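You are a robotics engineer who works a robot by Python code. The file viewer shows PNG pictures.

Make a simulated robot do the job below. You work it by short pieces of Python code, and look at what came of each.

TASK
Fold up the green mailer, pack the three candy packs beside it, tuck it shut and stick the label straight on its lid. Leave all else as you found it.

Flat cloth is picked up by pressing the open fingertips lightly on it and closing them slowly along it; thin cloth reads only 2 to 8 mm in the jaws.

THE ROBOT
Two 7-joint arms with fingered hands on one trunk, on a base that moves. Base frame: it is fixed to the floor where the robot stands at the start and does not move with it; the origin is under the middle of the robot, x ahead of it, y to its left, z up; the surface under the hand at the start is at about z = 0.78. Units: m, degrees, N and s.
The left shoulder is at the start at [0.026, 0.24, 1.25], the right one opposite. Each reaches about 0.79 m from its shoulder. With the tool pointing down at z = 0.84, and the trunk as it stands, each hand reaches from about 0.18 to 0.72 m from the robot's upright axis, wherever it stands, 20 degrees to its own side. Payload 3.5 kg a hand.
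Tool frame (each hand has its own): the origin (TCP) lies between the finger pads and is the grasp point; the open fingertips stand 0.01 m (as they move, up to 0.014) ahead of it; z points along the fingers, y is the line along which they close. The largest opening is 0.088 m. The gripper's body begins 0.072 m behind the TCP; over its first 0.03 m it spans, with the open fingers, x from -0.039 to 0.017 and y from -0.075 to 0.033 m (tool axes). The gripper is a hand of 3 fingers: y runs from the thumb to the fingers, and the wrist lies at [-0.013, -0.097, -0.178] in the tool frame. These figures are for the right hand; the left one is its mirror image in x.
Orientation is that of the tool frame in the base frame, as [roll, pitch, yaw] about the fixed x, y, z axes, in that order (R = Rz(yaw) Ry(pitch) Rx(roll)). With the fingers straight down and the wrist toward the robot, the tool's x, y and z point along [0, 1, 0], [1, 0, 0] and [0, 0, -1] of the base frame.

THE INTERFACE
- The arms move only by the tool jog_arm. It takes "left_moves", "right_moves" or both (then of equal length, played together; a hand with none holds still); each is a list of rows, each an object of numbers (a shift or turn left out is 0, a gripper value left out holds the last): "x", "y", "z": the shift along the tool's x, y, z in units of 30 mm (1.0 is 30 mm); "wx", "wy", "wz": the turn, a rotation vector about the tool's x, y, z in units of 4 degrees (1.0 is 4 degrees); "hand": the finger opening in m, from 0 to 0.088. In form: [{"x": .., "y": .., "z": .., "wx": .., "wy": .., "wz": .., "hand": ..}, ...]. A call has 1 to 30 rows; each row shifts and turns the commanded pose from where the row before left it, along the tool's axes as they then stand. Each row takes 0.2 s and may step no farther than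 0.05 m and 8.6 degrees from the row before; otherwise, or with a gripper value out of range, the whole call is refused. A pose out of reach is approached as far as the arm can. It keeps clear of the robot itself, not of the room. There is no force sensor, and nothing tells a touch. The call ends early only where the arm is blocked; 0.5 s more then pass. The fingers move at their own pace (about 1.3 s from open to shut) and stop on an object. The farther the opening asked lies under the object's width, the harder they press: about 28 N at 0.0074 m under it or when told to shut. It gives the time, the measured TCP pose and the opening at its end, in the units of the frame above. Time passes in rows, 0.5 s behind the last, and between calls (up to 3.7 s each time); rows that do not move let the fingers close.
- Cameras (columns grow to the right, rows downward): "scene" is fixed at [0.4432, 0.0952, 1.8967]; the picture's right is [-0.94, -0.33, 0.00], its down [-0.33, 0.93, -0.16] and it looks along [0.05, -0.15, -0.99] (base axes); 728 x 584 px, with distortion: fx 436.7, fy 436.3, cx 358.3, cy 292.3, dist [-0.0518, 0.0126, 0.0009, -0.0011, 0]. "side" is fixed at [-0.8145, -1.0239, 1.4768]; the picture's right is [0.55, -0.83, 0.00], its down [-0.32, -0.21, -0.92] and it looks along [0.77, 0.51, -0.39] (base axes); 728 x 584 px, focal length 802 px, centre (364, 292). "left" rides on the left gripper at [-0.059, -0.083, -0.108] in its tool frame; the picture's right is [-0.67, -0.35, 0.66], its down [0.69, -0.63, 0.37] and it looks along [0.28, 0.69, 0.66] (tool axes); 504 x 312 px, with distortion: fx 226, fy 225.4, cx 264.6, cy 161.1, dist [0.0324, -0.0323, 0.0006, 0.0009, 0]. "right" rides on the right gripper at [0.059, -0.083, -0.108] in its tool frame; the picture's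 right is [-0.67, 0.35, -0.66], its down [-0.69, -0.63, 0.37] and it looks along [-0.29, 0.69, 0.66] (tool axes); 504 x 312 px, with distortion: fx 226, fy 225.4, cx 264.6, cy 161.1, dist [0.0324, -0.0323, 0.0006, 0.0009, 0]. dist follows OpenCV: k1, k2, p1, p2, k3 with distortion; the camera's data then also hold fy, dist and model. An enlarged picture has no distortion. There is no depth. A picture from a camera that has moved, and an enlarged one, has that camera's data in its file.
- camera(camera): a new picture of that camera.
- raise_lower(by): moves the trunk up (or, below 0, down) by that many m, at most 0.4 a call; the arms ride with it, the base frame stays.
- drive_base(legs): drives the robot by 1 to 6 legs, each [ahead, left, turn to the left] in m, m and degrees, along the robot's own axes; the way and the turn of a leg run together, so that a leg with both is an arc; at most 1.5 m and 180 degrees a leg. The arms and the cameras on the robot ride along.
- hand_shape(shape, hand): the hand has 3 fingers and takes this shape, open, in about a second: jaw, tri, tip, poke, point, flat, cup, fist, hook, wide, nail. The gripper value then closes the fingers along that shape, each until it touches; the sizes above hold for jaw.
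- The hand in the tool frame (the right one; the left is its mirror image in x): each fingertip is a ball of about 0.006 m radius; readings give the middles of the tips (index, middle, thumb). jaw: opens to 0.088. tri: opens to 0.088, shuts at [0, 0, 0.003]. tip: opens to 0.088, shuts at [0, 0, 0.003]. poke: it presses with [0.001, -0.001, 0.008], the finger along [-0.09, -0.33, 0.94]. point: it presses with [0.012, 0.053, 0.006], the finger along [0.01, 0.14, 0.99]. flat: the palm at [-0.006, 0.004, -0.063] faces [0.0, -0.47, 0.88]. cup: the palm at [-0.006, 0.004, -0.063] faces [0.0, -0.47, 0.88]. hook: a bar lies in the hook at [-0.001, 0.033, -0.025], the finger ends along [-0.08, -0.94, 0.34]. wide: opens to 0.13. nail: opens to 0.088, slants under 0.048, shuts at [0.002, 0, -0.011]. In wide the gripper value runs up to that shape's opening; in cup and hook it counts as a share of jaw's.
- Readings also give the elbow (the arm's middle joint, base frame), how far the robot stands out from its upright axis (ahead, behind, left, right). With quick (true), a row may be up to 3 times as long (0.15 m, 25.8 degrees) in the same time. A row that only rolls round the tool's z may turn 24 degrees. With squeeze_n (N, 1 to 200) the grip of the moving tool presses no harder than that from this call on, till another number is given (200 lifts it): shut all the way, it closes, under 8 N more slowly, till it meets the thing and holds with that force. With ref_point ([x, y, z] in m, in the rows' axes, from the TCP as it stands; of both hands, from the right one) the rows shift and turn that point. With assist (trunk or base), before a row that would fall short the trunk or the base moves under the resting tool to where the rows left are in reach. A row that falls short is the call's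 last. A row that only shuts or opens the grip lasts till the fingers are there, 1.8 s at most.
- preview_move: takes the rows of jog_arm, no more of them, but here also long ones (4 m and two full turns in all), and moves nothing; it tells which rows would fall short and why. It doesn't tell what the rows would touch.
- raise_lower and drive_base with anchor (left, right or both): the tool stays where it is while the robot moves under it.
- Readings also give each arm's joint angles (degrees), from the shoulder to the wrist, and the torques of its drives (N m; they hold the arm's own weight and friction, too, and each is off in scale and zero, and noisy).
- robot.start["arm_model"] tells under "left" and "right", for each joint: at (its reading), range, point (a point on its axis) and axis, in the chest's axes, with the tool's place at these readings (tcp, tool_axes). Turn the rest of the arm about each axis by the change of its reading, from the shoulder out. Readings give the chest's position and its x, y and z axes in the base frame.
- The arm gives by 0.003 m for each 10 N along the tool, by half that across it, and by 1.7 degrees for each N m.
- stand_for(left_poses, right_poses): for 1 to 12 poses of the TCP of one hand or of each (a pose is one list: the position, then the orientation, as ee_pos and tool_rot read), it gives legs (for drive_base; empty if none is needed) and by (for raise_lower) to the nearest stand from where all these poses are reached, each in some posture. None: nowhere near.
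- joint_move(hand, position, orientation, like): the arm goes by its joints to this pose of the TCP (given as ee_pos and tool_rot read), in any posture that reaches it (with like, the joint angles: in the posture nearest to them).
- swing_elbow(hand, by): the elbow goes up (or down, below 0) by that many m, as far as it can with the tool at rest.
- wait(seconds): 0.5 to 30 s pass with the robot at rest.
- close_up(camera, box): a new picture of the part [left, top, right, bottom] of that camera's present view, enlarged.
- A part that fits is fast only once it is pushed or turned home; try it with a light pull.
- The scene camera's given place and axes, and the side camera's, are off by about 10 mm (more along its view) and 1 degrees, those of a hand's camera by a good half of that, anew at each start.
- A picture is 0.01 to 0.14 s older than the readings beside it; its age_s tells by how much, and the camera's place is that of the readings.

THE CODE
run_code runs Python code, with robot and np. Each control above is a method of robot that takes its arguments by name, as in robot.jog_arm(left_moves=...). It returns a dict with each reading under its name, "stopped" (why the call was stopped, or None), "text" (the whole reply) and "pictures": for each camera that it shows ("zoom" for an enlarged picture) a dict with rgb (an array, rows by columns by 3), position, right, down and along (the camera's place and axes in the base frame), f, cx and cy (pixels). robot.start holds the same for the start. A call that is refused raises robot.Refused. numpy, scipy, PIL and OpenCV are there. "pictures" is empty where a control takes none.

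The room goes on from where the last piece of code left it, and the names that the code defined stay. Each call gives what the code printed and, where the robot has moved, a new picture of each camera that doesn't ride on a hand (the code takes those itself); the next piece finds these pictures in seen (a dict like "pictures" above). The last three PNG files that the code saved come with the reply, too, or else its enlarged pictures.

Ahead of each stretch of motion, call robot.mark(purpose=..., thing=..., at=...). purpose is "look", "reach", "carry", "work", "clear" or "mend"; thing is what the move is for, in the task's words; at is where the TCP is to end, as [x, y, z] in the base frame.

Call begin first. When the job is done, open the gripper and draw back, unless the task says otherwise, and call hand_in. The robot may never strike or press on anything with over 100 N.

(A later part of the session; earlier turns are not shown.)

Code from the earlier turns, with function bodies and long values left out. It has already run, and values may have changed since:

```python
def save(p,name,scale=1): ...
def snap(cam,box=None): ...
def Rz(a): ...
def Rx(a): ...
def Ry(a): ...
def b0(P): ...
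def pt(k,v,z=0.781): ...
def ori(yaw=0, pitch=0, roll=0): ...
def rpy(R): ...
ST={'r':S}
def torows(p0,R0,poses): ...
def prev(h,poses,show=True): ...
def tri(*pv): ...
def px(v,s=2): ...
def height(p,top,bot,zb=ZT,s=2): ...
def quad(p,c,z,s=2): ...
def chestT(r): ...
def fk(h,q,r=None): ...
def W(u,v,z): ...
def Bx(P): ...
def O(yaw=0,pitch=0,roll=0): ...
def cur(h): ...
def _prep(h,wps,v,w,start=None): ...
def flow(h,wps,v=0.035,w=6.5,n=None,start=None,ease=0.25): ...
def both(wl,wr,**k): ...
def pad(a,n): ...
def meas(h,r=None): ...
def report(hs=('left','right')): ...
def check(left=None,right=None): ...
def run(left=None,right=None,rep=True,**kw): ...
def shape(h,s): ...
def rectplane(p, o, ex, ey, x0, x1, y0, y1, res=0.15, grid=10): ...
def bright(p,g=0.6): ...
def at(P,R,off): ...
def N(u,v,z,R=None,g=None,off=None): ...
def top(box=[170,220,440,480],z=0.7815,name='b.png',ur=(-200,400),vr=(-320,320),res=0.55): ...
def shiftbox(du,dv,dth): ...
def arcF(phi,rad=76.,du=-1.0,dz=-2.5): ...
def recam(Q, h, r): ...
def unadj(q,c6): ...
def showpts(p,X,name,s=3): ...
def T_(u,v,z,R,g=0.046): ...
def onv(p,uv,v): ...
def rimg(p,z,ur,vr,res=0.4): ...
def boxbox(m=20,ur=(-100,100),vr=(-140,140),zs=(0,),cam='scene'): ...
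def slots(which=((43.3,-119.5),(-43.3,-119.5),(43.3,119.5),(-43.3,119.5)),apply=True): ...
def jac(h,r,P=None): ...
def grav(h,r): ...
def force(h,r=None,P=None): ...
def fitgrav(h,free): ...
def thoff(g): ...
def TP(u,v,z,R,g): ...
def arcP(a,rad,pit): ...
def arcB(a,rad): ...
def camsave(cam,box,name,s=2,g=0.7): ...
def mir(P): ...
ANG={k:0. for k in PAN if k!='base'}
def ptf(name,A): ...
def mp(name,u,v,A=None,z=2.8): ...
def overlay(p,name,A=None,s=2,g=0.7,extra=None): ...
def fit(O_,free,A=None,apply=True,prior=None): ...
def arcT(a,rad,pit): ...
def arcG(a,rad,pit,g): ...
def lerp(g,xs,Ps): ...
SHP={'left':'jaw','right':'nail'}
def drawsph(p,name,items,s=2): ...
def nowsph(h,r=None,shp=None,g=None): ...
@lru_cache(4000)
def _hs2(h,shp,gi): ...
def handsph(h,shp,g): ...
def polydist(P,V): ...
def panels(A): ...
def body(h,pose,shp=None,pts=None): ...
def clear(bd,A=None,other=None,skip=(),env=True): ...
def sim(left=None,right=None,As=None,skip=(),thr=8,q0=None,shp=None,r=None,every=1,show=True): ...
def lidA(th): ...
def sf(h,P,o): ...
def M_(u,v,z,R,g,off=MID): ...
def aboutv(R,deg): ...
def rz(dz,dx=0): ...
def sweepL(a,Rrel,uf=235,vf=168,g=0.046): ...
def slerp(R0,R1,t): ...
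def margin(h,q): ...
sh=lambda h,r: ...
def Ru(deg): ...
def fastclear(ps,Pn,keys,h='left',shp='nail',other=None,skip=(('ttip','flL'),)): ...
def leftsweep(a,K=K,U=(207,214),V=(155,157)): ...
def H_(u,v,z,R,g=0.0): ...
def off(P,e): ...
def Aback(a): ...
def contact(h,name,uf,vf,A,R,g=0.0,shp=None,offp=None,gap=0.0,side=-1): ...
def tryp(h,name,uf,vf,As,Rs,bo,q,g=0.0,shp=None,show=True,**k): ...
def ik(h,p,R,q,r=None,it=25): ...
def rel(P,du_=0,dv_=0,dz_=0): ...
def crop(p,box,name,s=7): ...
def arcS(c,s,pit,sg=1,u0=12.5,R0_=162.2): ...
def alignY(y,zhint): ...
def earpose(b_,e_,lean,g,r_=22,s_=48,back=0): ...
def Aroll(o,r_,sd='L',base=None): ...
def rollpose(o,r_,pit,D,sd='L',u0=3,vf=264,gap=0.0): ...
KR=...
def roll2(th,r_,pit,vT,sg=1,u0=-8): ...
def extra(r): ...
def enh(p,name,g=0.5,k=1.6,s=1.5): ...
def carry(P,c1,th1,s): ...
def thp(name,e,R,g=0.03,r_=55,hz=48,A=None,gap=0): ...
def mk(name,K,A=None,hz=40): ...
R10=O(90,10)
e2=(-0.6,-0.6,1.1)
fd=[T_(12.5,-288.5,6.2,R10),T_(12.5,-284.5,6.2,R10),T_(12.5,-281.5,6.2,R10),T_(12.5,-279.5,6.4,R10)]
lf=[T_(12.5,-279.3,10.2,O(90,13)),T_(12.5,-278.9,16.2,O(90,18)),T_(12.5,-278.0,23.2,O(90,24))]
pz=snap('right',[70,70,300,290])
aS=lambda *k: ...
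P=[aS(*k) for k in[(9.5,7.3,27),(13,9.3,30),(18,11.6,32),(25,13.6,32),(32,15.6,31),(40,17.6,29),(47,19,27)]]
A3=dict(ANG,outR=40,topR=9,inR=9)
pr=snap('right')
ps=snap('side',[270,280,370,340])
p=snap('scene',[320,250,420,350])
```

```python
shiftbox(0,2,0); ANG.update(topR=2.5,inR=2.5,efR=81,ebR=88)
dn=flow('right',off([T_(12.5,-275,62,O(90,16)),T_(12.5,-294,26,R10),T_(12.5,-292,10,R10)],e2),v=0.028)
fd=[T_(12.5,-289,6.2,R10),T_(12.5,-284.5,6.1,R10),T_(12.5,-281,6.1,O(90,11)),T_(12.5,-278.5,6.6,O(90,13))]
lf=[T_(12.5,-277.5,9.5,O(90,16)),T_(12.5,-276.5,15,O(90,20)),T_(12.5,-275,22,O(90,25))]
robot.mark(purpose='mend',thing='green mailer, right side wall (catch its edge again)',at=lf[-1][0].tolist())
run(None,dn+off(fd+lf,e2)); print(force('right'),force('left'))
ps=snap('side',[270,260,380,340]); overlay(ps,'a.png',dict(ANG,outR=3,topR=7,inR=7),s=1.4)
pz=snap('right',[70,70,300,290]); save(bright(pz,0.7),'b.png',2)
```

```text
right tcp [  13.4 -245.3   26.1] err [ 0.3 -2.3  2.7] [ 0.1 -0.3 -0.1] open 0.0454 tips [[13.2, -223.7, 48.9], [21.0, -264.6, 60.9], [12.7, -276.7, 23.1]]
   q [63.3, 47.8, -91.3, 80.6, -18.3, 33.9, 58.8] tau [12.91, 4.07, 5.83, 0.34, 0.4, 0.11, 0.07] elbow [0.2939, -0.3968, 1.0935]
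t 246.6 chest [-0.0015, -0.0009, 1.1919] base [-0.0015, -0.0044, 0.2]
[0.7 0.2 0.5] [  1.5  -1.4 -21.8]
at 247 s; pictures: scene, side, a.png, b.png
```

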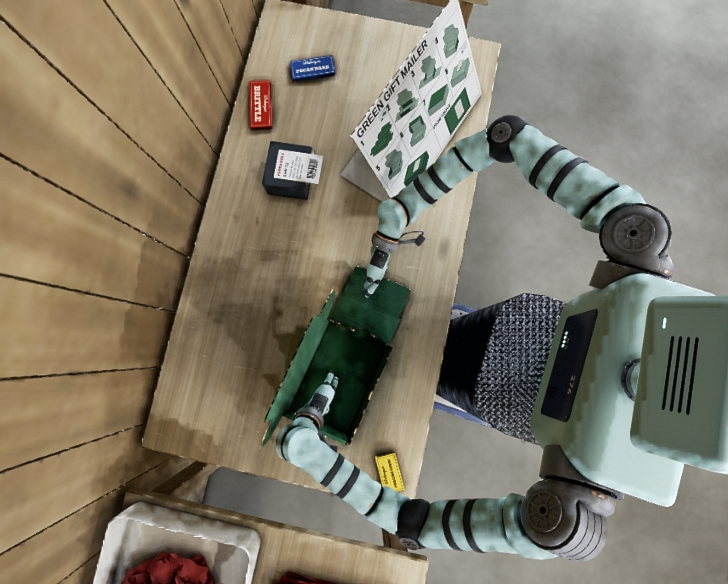

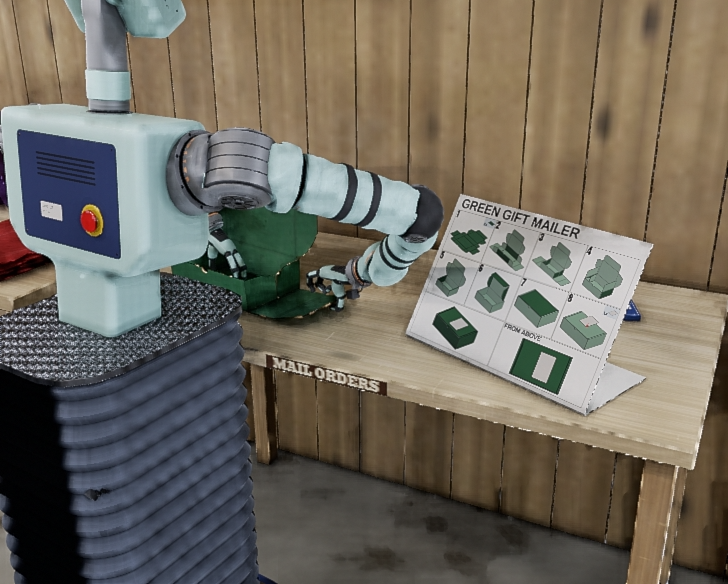

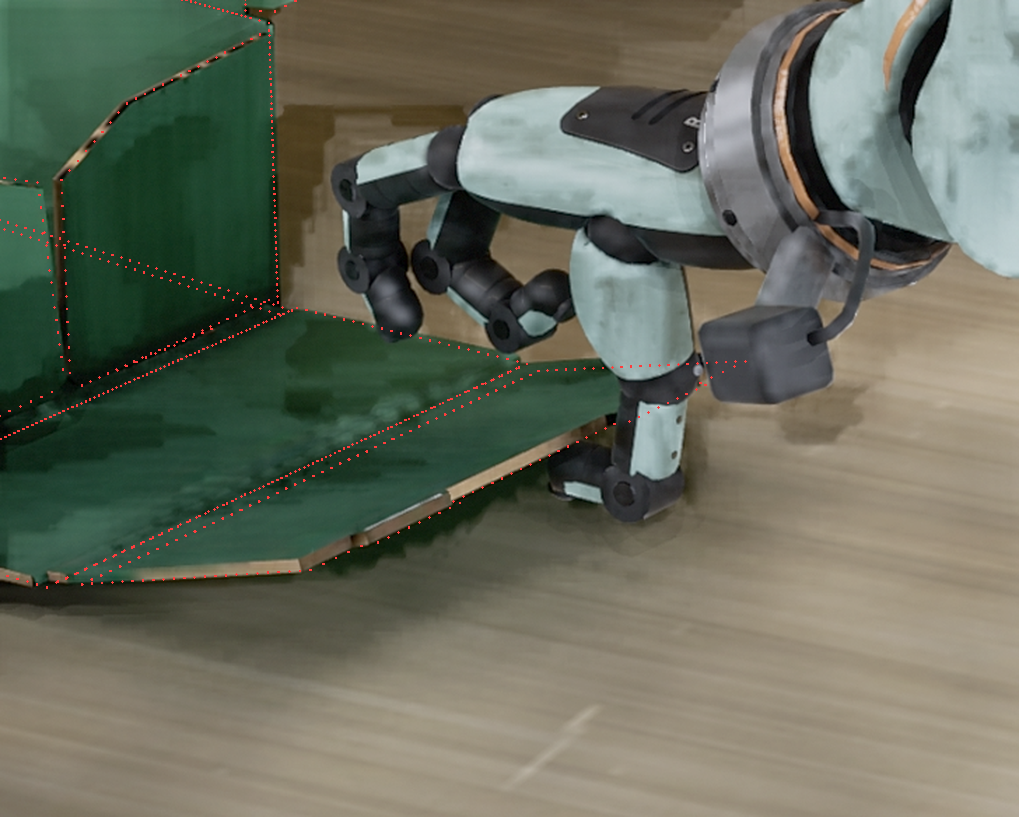

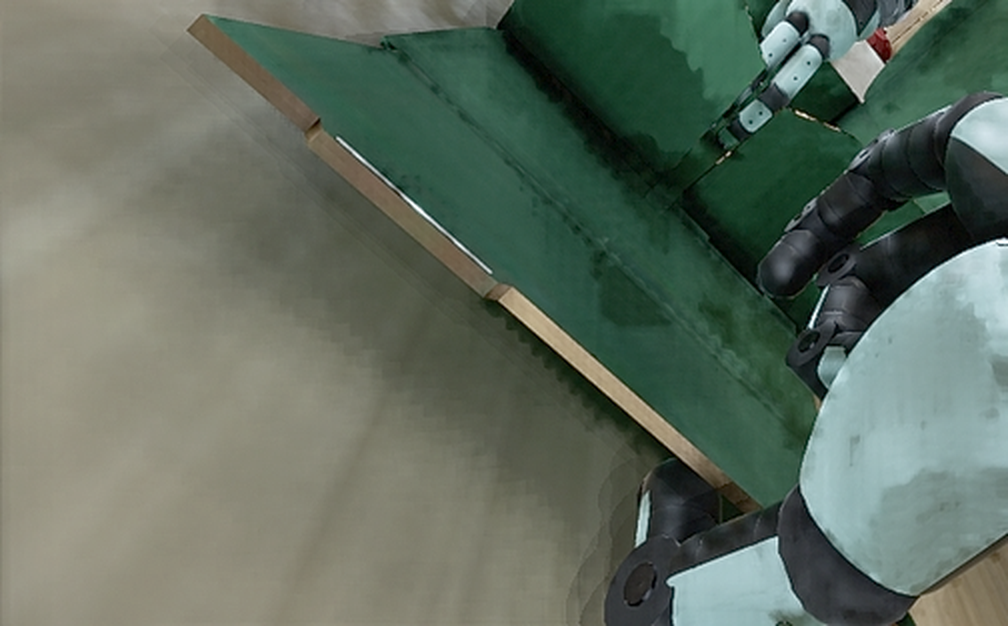

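```python
e2=(-0.3,-2.0,2.4)
P=[aS(*k) for k in[(10.5,11,27),(14,13,30),(19,15,32),(25,16.5,32),(32,18,31),(40,19,29),(47,20,27)]]
robot.mark(purpose='work',thing='green mailer, raise the right side wall',at=P[-1][0].tolist())
run(None,off(P,e2)); print(force('right'),force('left'))
A3=dict(ANG,outR=40,topR=9,inR=9)
ps=snap('side',[230,200,380,340]); overlay(ps,'a.png',A3,s=1.4)
pr=snap('right'); overlay(pr,'b.png',A3,s=2.2)
```

```text
right tcp [  11.  -190.2  105.3] err [-1.8 -1.7  1.1] [ 0.2 -0.3  0.2] open 0.0452 tips [[10.7, -169.5, 128.9], [18.7, -210.7, 139.3], [10.6, -220.8, 102.1]]
   q [73.9, 48.8, -93.1, 90.7, -14.8, 25.7, 69.9] tau [13.78, 3.92, 6.61, 0.51, 0.38, -0.05, 0.18] elbow [0.3142, -0.3833, 1.144]
t 248.5 chest [-0.0016, -0.0007, 1.1919] base [-0.0015, -0.0044, 0.2]
[ 0.6 -0.   1.4] [  1.2  -1.9 -22.2]
at 248 s; pictures: scene, side, a.png, b.png
```

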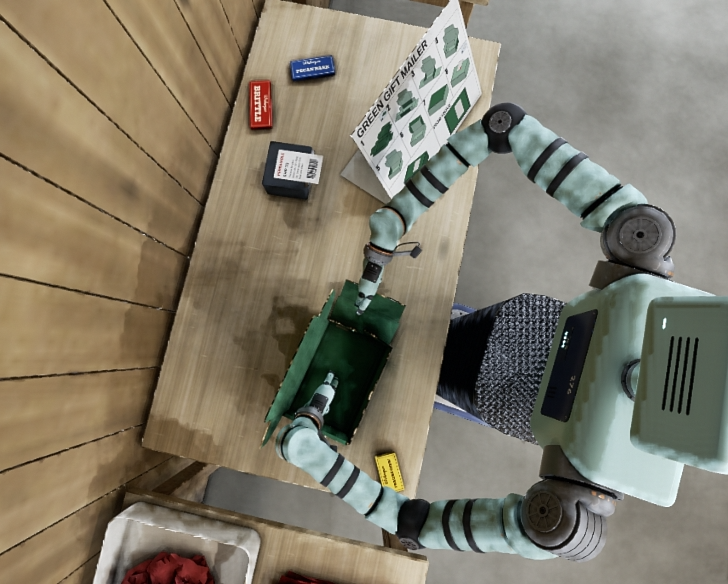

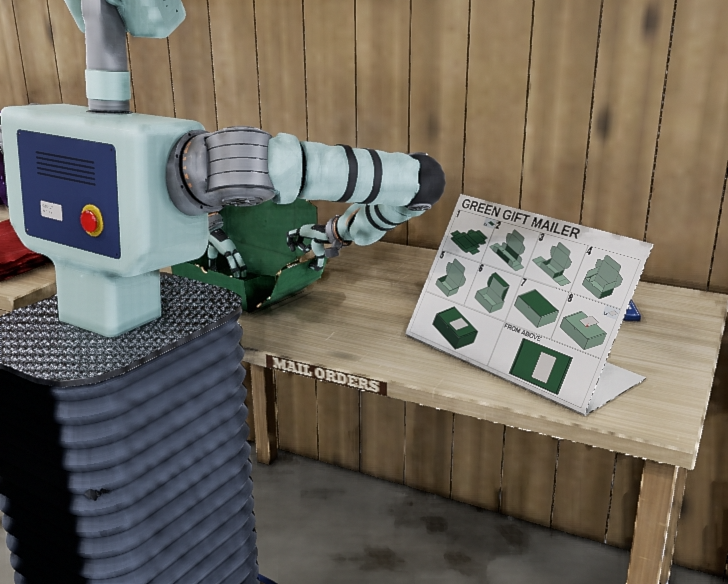

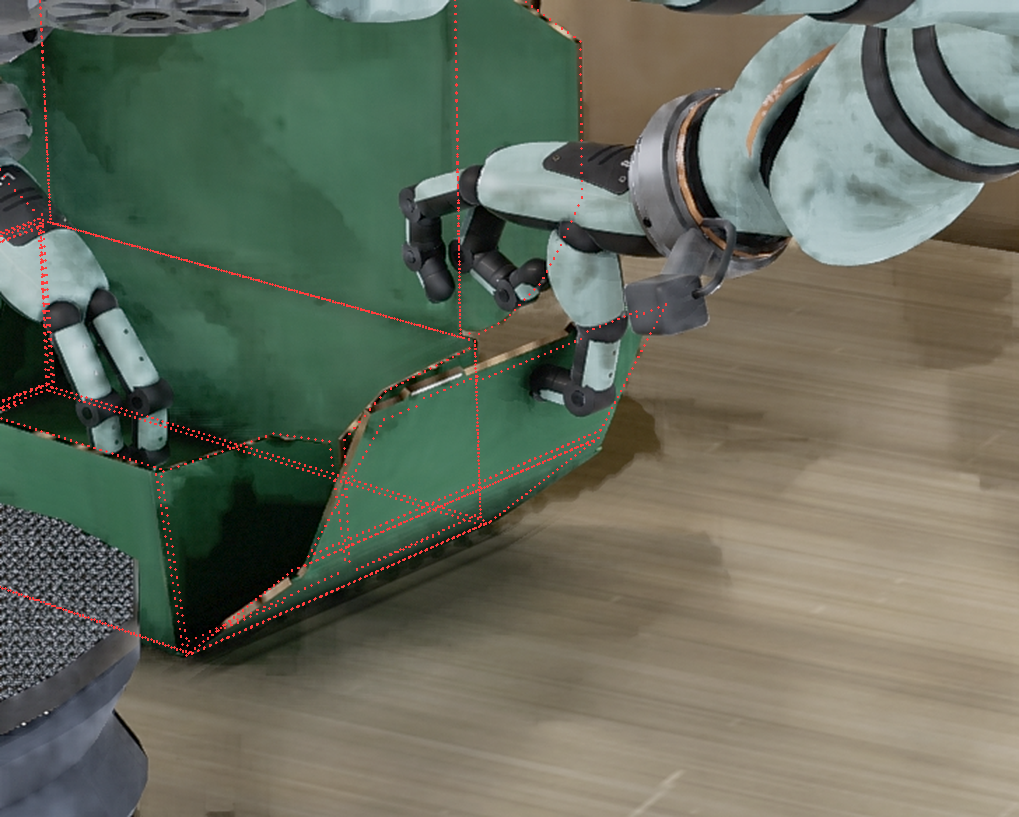

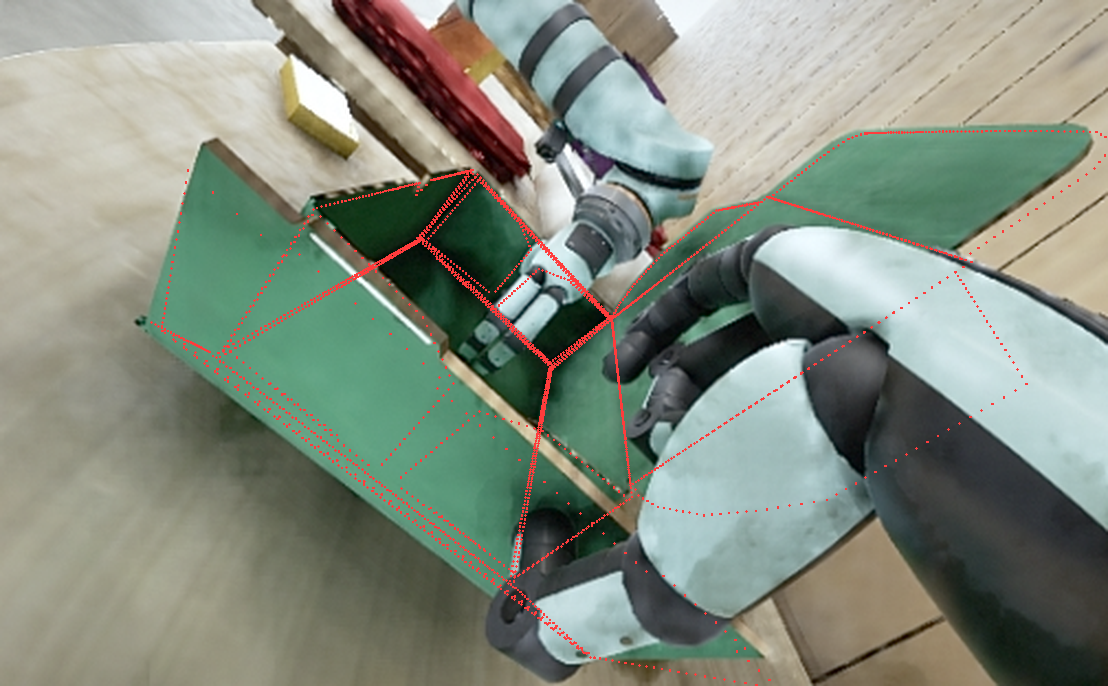

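```python
e2=(-1.3,-1.7,1.5)
P=[aS(*k) for k in[(53,21.5,28),(60,23,29),(68,24.5,30),(77,25,30),(86,25,29),(94,25,27),(101,25.5,26),(107,26.5,25)]]
robot.mark(purpose='work',thing='green mailer, raise the right side wall',at=P[-1][0].tolist())
run(None,off(P,e2)); print(force('right'),force('left'))
A3=dict(ANG,outR=89,topR=20,inR=20,efR=91,ebR=91)
ps=snap('side',[210,180,360,330]); overlay(ps,'a.png',A3,s=1.4)
pr=snap('right'); overlay(pr,'b.png',A3,s=2.2)
p=snap('scene',boxbox(15)); overlay(p,'c.png',A3,s=1.5)
```

```text
right tcp [ 11.8 -56.7 131.5] err [-2.  -1.5  2.4] [0.  0.1 0.1] open 0.0457 tips [[11.7, -35.1, 154.3], [19.7, -75.9, 166.2], [11.4, -87.4, 129.4]]
   q [86.7, 29.0, -98.8, 80.0, -8.9, 16.4, 82.8] tau [15.5, 2.2, 6.17, -0.14, 0.27, -0.18, 0.17] elbow [0.3577, -0.2718, 1.1658]
t 250.6 chest [-0.0015, -0.0005, 1.1919] base [-0.0015, -0.0044, 0.2]
[0.5 2.4 0.5] [  1.3  -2.1 -22.7]
at 251 s; pictures: scene, side, a.png, b.png, c.png
```

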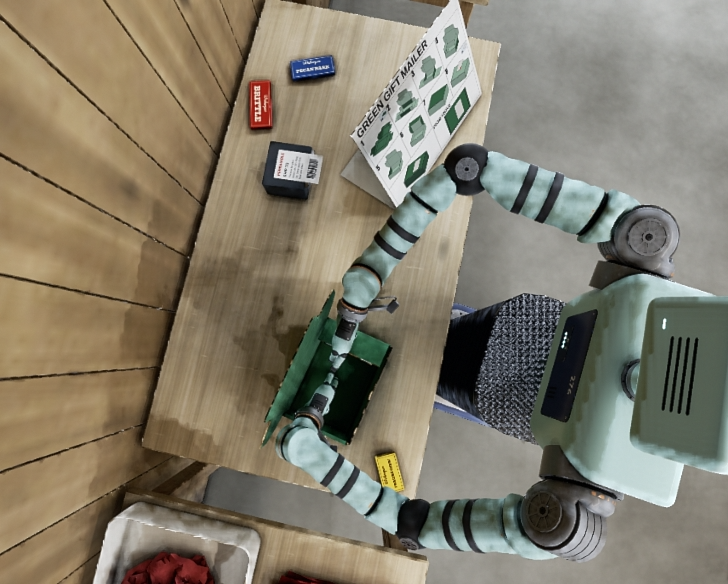

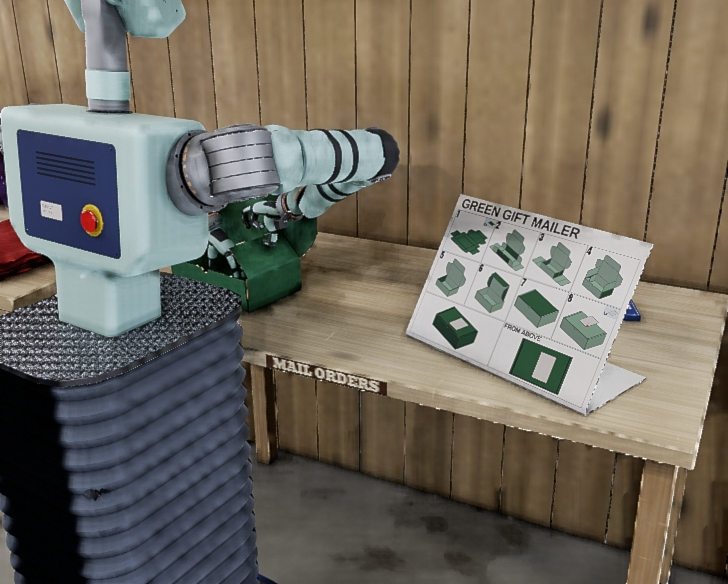

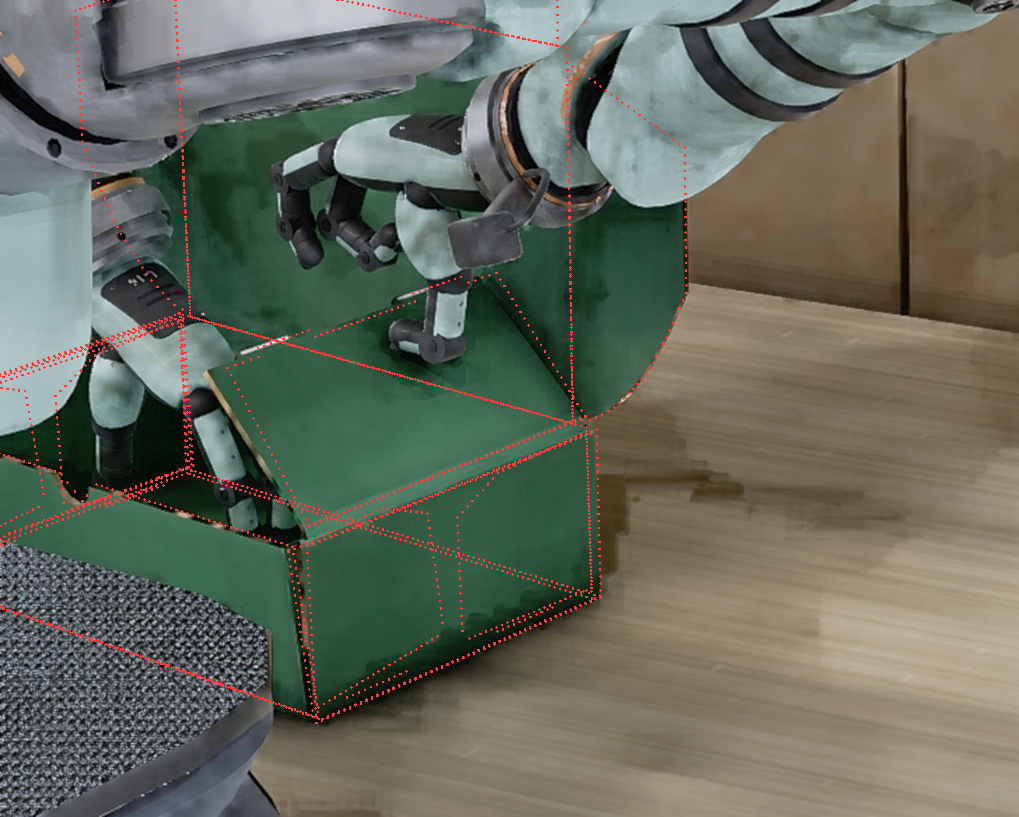

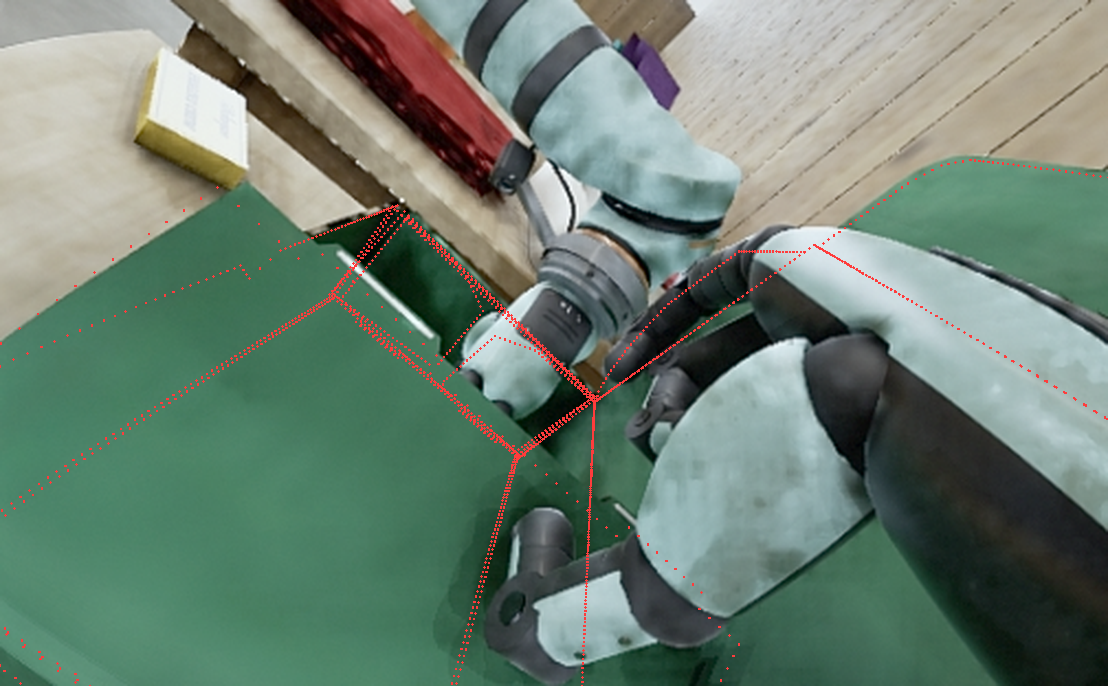

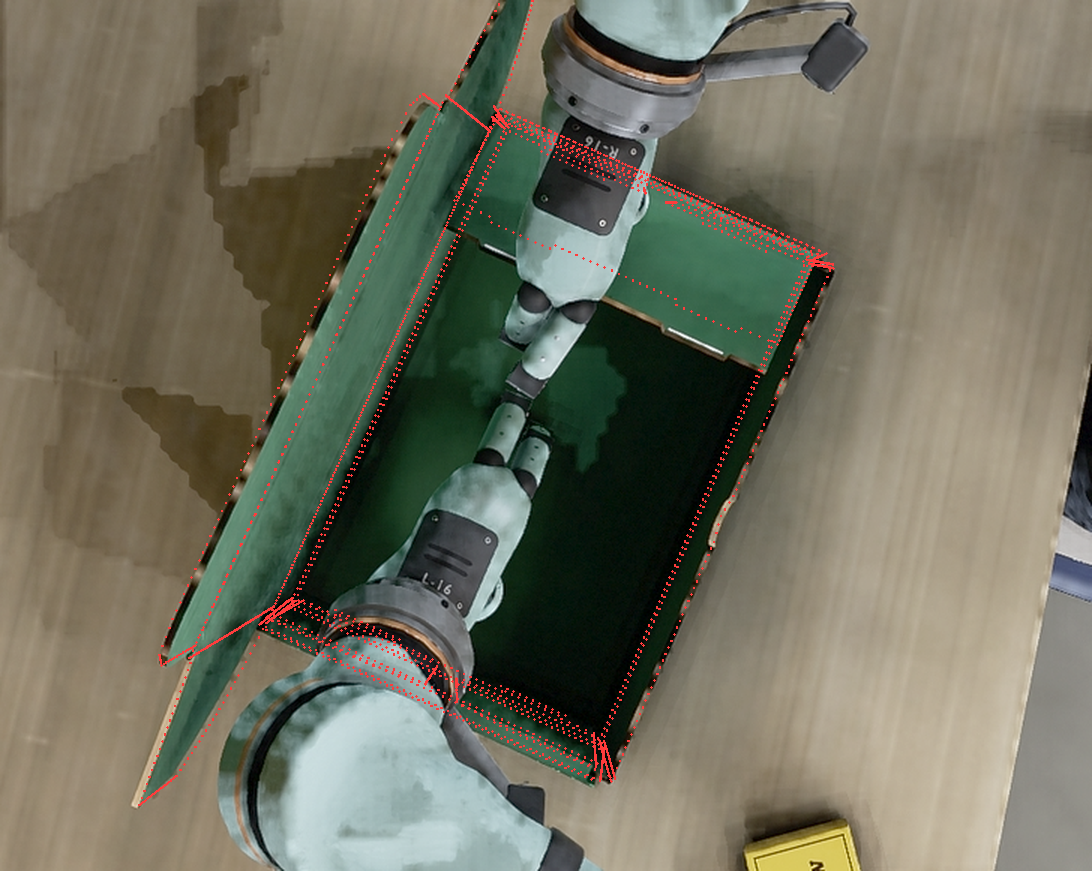

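```python
P1=[aS(*k) for k in[(100,24.5,26),(90,23,27),(79,22,28),(68,21,29),(58,20,30),(50,19,30)]]
P1+=flow('right',[T_(12.5,-238,108,O(90,30)),T_(12,-262,126,O(90,31)),T_(8,-281,132,O(90,32))],start=P1[-1],v=0.02)
Ar=Aroll(41,24,'R',dict(ANG,efR=84,ebR=88))
sim(None,P1[5:],Ar,skip=[('l','*','*')],thr=25)
print('jaw open'); sim(None,[(P1[-1][0],P1[-1][1],0.088)],Ar,skip=[('l','*','*')],thr=60,shp={'right':'jaw'})
bl=body('left',cur('left'),'jaw',fk('left',ST['r']['left_joint angles'])[2])
q=np.array(ST['r']['right_joint angles'],float)
for k in [(41,24,34,30)]+KR[1:]:
    ps=rollpose(*k,sd='R'); q,e,pts=ik('right',ps[0],ps[1],q,it=60); A=Aroll(k[0],k[1],'R',dict(ANG,efR=90,ebR=90))
    print(k,np.round(Bx(ps[0])),'e%.0f'%(e*1000),np.round(q).astype(int).tolist(),clear(body('right',ps,'jaw',pts),A,bl,[('itip','inR'),('mtip','inR')])[:4])
print(check(None,off(P1,e2)))
```

```text
0  R ttip/inR:-6
1  R ttip/inR:5
2  R middle/inR:9
3  R itip/inR:21
{'left': [34.0, 34.0, -21.0, 71.0, 107.0, -99.0, -50.0], 'right': [69.0, 60.0, -87.0, 96.0, -15.0, 34.0, 64.0]}
jaw open
0  R itip/inR:32
{'left': [34.0, 34.0, -21.0, 71.0, 107.0, -99.0, -50.0], 'right': [69.0, 60.0, -87.0, 96.0, -15.0, 34.0, 64.0]}
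(41, 24, 34, 30) [   1. -232.   96.] e0 [62, 54, -83, 91, -17, 34, 60] [(-4.5, 'middle', 'inR'), (45.8, 'mtip', 'topR'), (53.2, 'mtip', 'outR'), (74.6, 'middle', 'flR')]
(48, 36, 34, 36) [   1. -210.  109.] e0 [64, 52, -84, 92, -16, 31, 63] [(0.2, 'middle', 'inR'), (46.0, 'mtip', 'topR'), (52.8, 'ttip', 'outR'), (63.0, 'middle', 'flR')]
(61, 43, 32, 50) [   1. -182.  118.] e0 [69, 49, -87, 92, -16, 26, 69] [(2.7, 'middle', 'inR'), (38.2, 'ttip', 'topR'), (43.8, 'ttip', 'outR'), (58.4, 'middle', 'flR')]
(76, 50, 30, 66) [   1. -148.  116.] e0 [73, 44, -90, 90, -15, 21, 73] [(5.0, 'middle', 'inR'), (27.4, 'ttip', 'topR'), (30.0, 'ttip', 'outR'), (52.9, 'mtip', 'ebR')]
(90, 58, 28, 80) [   1. -118.  102.] e0 [75, 38, -93, 86, -15, 19, 76] [(6.3, 'middle', 'inR'), (18.0, 'ttip', 'outR'), (18.0, 'ttip', 'topR'), (26.4, 'ttip', 'efR')]
(90, 75, 26, 80) [   1. -109.   89.] e0 [76, 35, -95, 83, -14, 18, 77] [(6.5, 'middle', 'inR'), (9.5, 'ttip', 'outR'), (11.0, 'ttip', 'topR'), (15.2, 'ttip', 'ebR')]
(90, 90, 23, 77) [   1. -104.   77.] e0 [79, 32, -98, 81, -14, 17, 79] [(3.9, 'ttip', 'outR'), (6.4, 'middle', 'inR'), (7.8, 'thumb', 'topR'), (7.8, 'ttip', 'ebR')]
(90, 110, 17, 70) [   1. -102.   62.] e0 [84, 29, -105, 79, -13, 15, 85] [(-0.3, 'ttip', 'outR'), (3.8, 'ttip', 'ebR'), (4.3, 'thumb', 'topR'), (6.0, 'middle', 'inR')]
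(90, 130, 10, 60) [   1. -104.   49.] e0 [90, 24, -114, 77, -12, 14, 91] [(-1.7, 'ttip', 'outR'), (2.4, 'ttip', 'ebR'), (3.0, 'thumb', 'topR'), (5.4, 'index', 'inR')]
(90, 150, 5, 47) [   1. -110.   36.] e0 [94, 21, -119, 75, -11, 14, 95] [(-1.7, 'ttip', 'outR'), (2.4, 'ttip', 'ebR'), (4.0, 'thumb', 'topR'), (4.4, 'index', 'inR')]
(90, 165, 2, 35) [   1. -116.   30.] e0 [95, 19, -123, 75, -10, 15, 97] [(-1.4, 'ttip', 'outR'), (2.7, 'ttip', 'ebR'), (3.6, 'index', 'inR'), (4.6, 'ttip', 'efR')]
(90, 178, 0, 24) [   1. -122.   26.] e0 [97, 18, -125, 75, -10, 15, 98] [(-0.5, 'ttip', 'outR'), (2.8, 'index', 'inR'), (3.4, 'ttip', 'ebR'), (5.1, 'ttip', 'efR')]
True
at 251 s; pictures: scene, side
```

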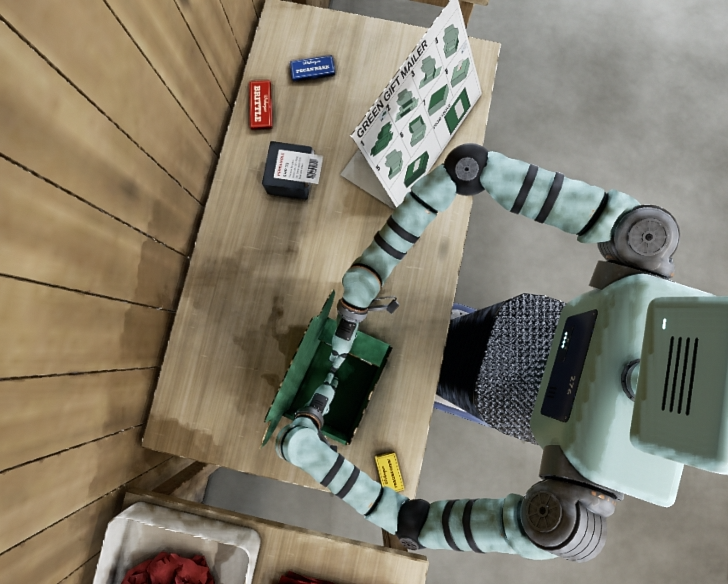

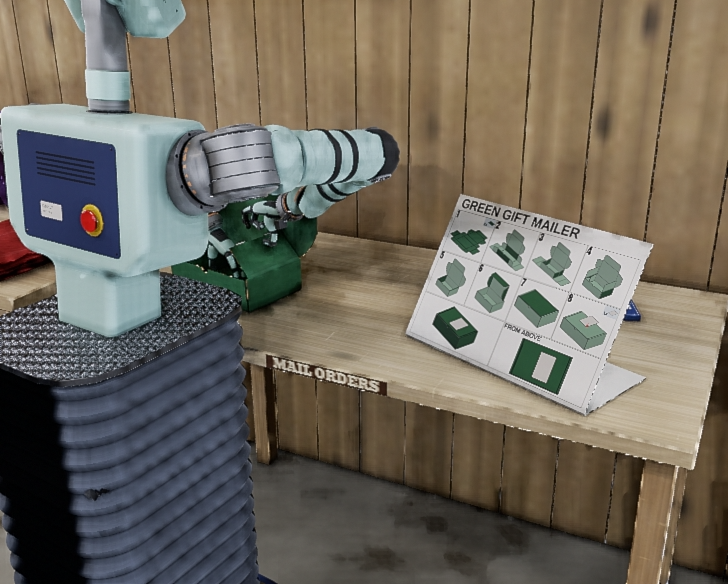

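```python
robot.mark(purpose='clear',thing='green mailer, right side wall (change the grip)',at=P1[-1][0].tolist())
run(None,off(P1,e2),rep=False); shape('right','jaw'); SHP['right']='jaw'
ps=snap('side',[220,200,380,340]); overlay(ps,'a.png',Ar,s=1.4)
p=snap('scene',boxbox(15,vr=(-240,20))); overlay(p,'c.png',Ar,s=1.5)
```

```text
[[0.0032, 0.049, 0.0018], [-0.0095, 0.0456, 0.0036], [0.0008, -0.0499, 0.0009]] 0.0775
at 254 s; pictures: scene, side, a.png, c.png
```

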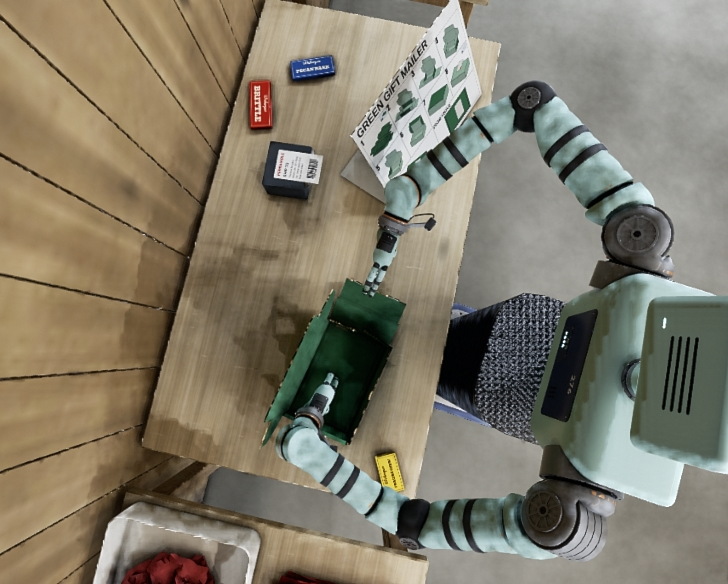

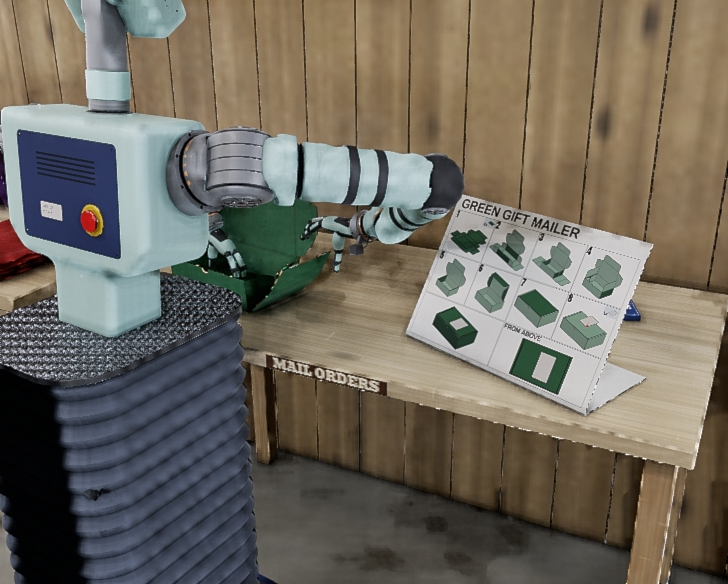

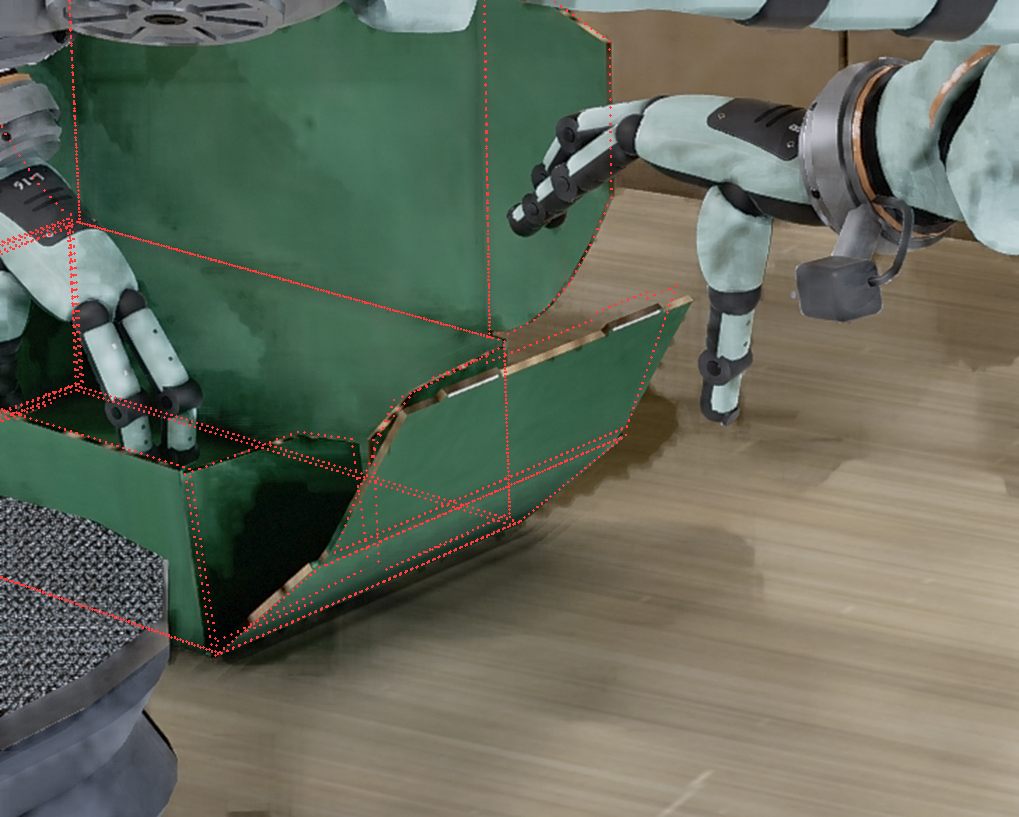

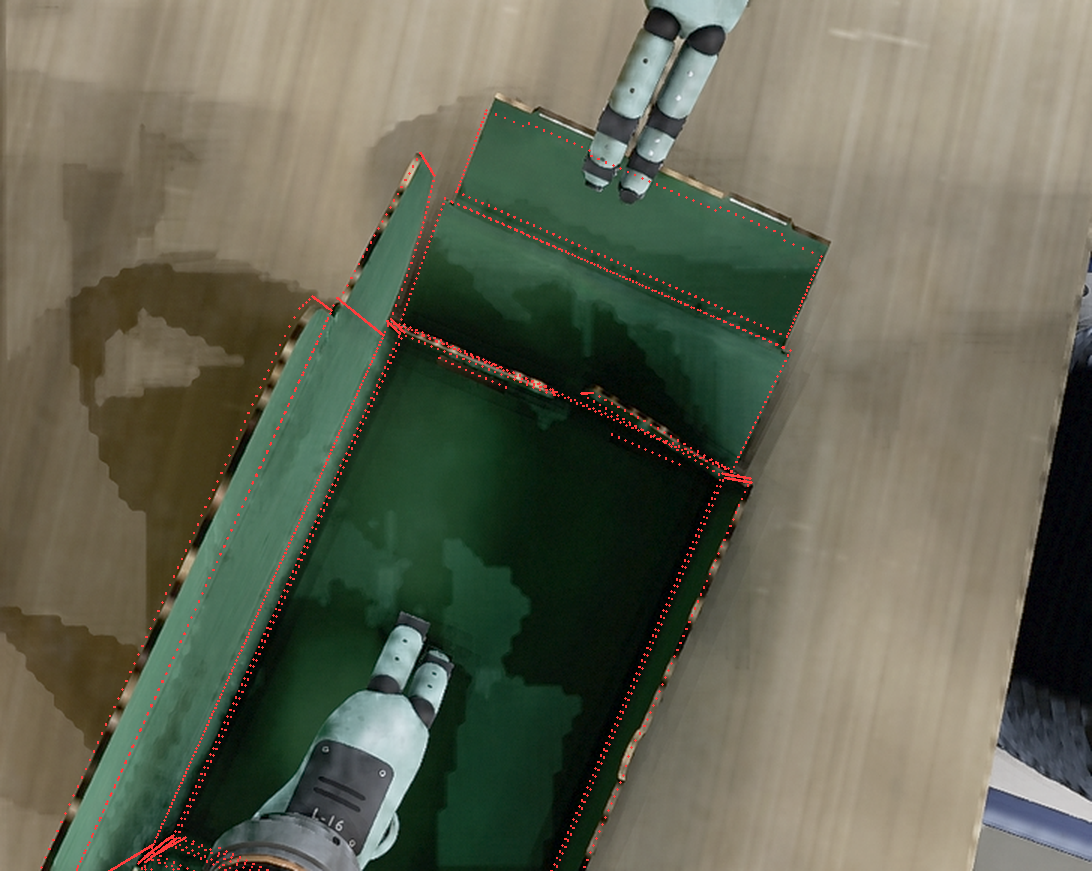

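```python
rp=lambda *k,**kw: rollpose(*k,sd='R',**kw)
pre=rp(41,19,36,30,gap=14)
e3=(-1.5,-1.7,2.0)
ap=flow('right',off([(W(5,-264,134),O(90,33),0.018),(W(4,-264,104),O(90,35),0.018),pre],e3),v=0.014)
ap=[(p[0],p[1],0.018) for p in ap]
st=[rp(41,20,35,30,gap=5),rp(50,34,34,36)]+[rp(*k) for k in KR[2:7]]+[rp(90,97,21,75)]
sw=flow('right',off(st,e3),start=ap[-1],v=0.016); print(len(ap),len(sw),check(None,ap+sw))
sim(None,off(ap,[-x for x in e3]),Aroll(41,19,'R'),skip=[('l','*','*')],thr=12)
robot.mark(purpose='work',thing='green mailer, raise the right side wall and roll it in',at=sw[-1][0].tolist())
run(None,ap+sw); print(force('right'),force('left'))
A3=Aroll(90,97,'R',dict(ANG,efR=90,ebR=90))
ps=snap('side',[210,200,360,330]); overlay(ps,'a.png',A3,s=1.4)
pl=snap('left'); overlay(pl,'b.png',A3,s=2.2)
p=snap('scene',boxbox(15,vr=(-180,20))); overlay(p,'c.png',A3,s=1.5)
```

```text
9 13 True
8  R middle/inR:7
{'left': [34.0, 34.0, -21.0, 70.0, 108.0, -99.0, -50.0], 'right': [59.0, 54.0, -84.0, 88.0, -13.0, 39.0, 52.0]}
right tcp [   1.6 -102.4   72. ] err [-0.9 -1.3  2.2] [ 0.5 -0.1  0.1] open 0.0661 tips [[-3.7, -65.3, 83.2], [10.1, -62.5, 84.9], [1.9, -136.6, 55.3]]
   q [81.2, 31.6, -101.7, 81.5, -8.5, 15.6, 76.7] tau [13.79, 3.23, 4.79, 0.05, 0.13, -0.14, 0.14] elbow [0.347, -0.2956, 1.1401]
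t 259.2 chest [-0.0007, 0.0005, 1.1909] base [-0.0015, -0.0044, 0.2]
[ 0.1 -1.  -0.6] [  0.5  -1.1 -22. ]
at 259 s; pictures: scene, side, a.png, b.png, c.png
```

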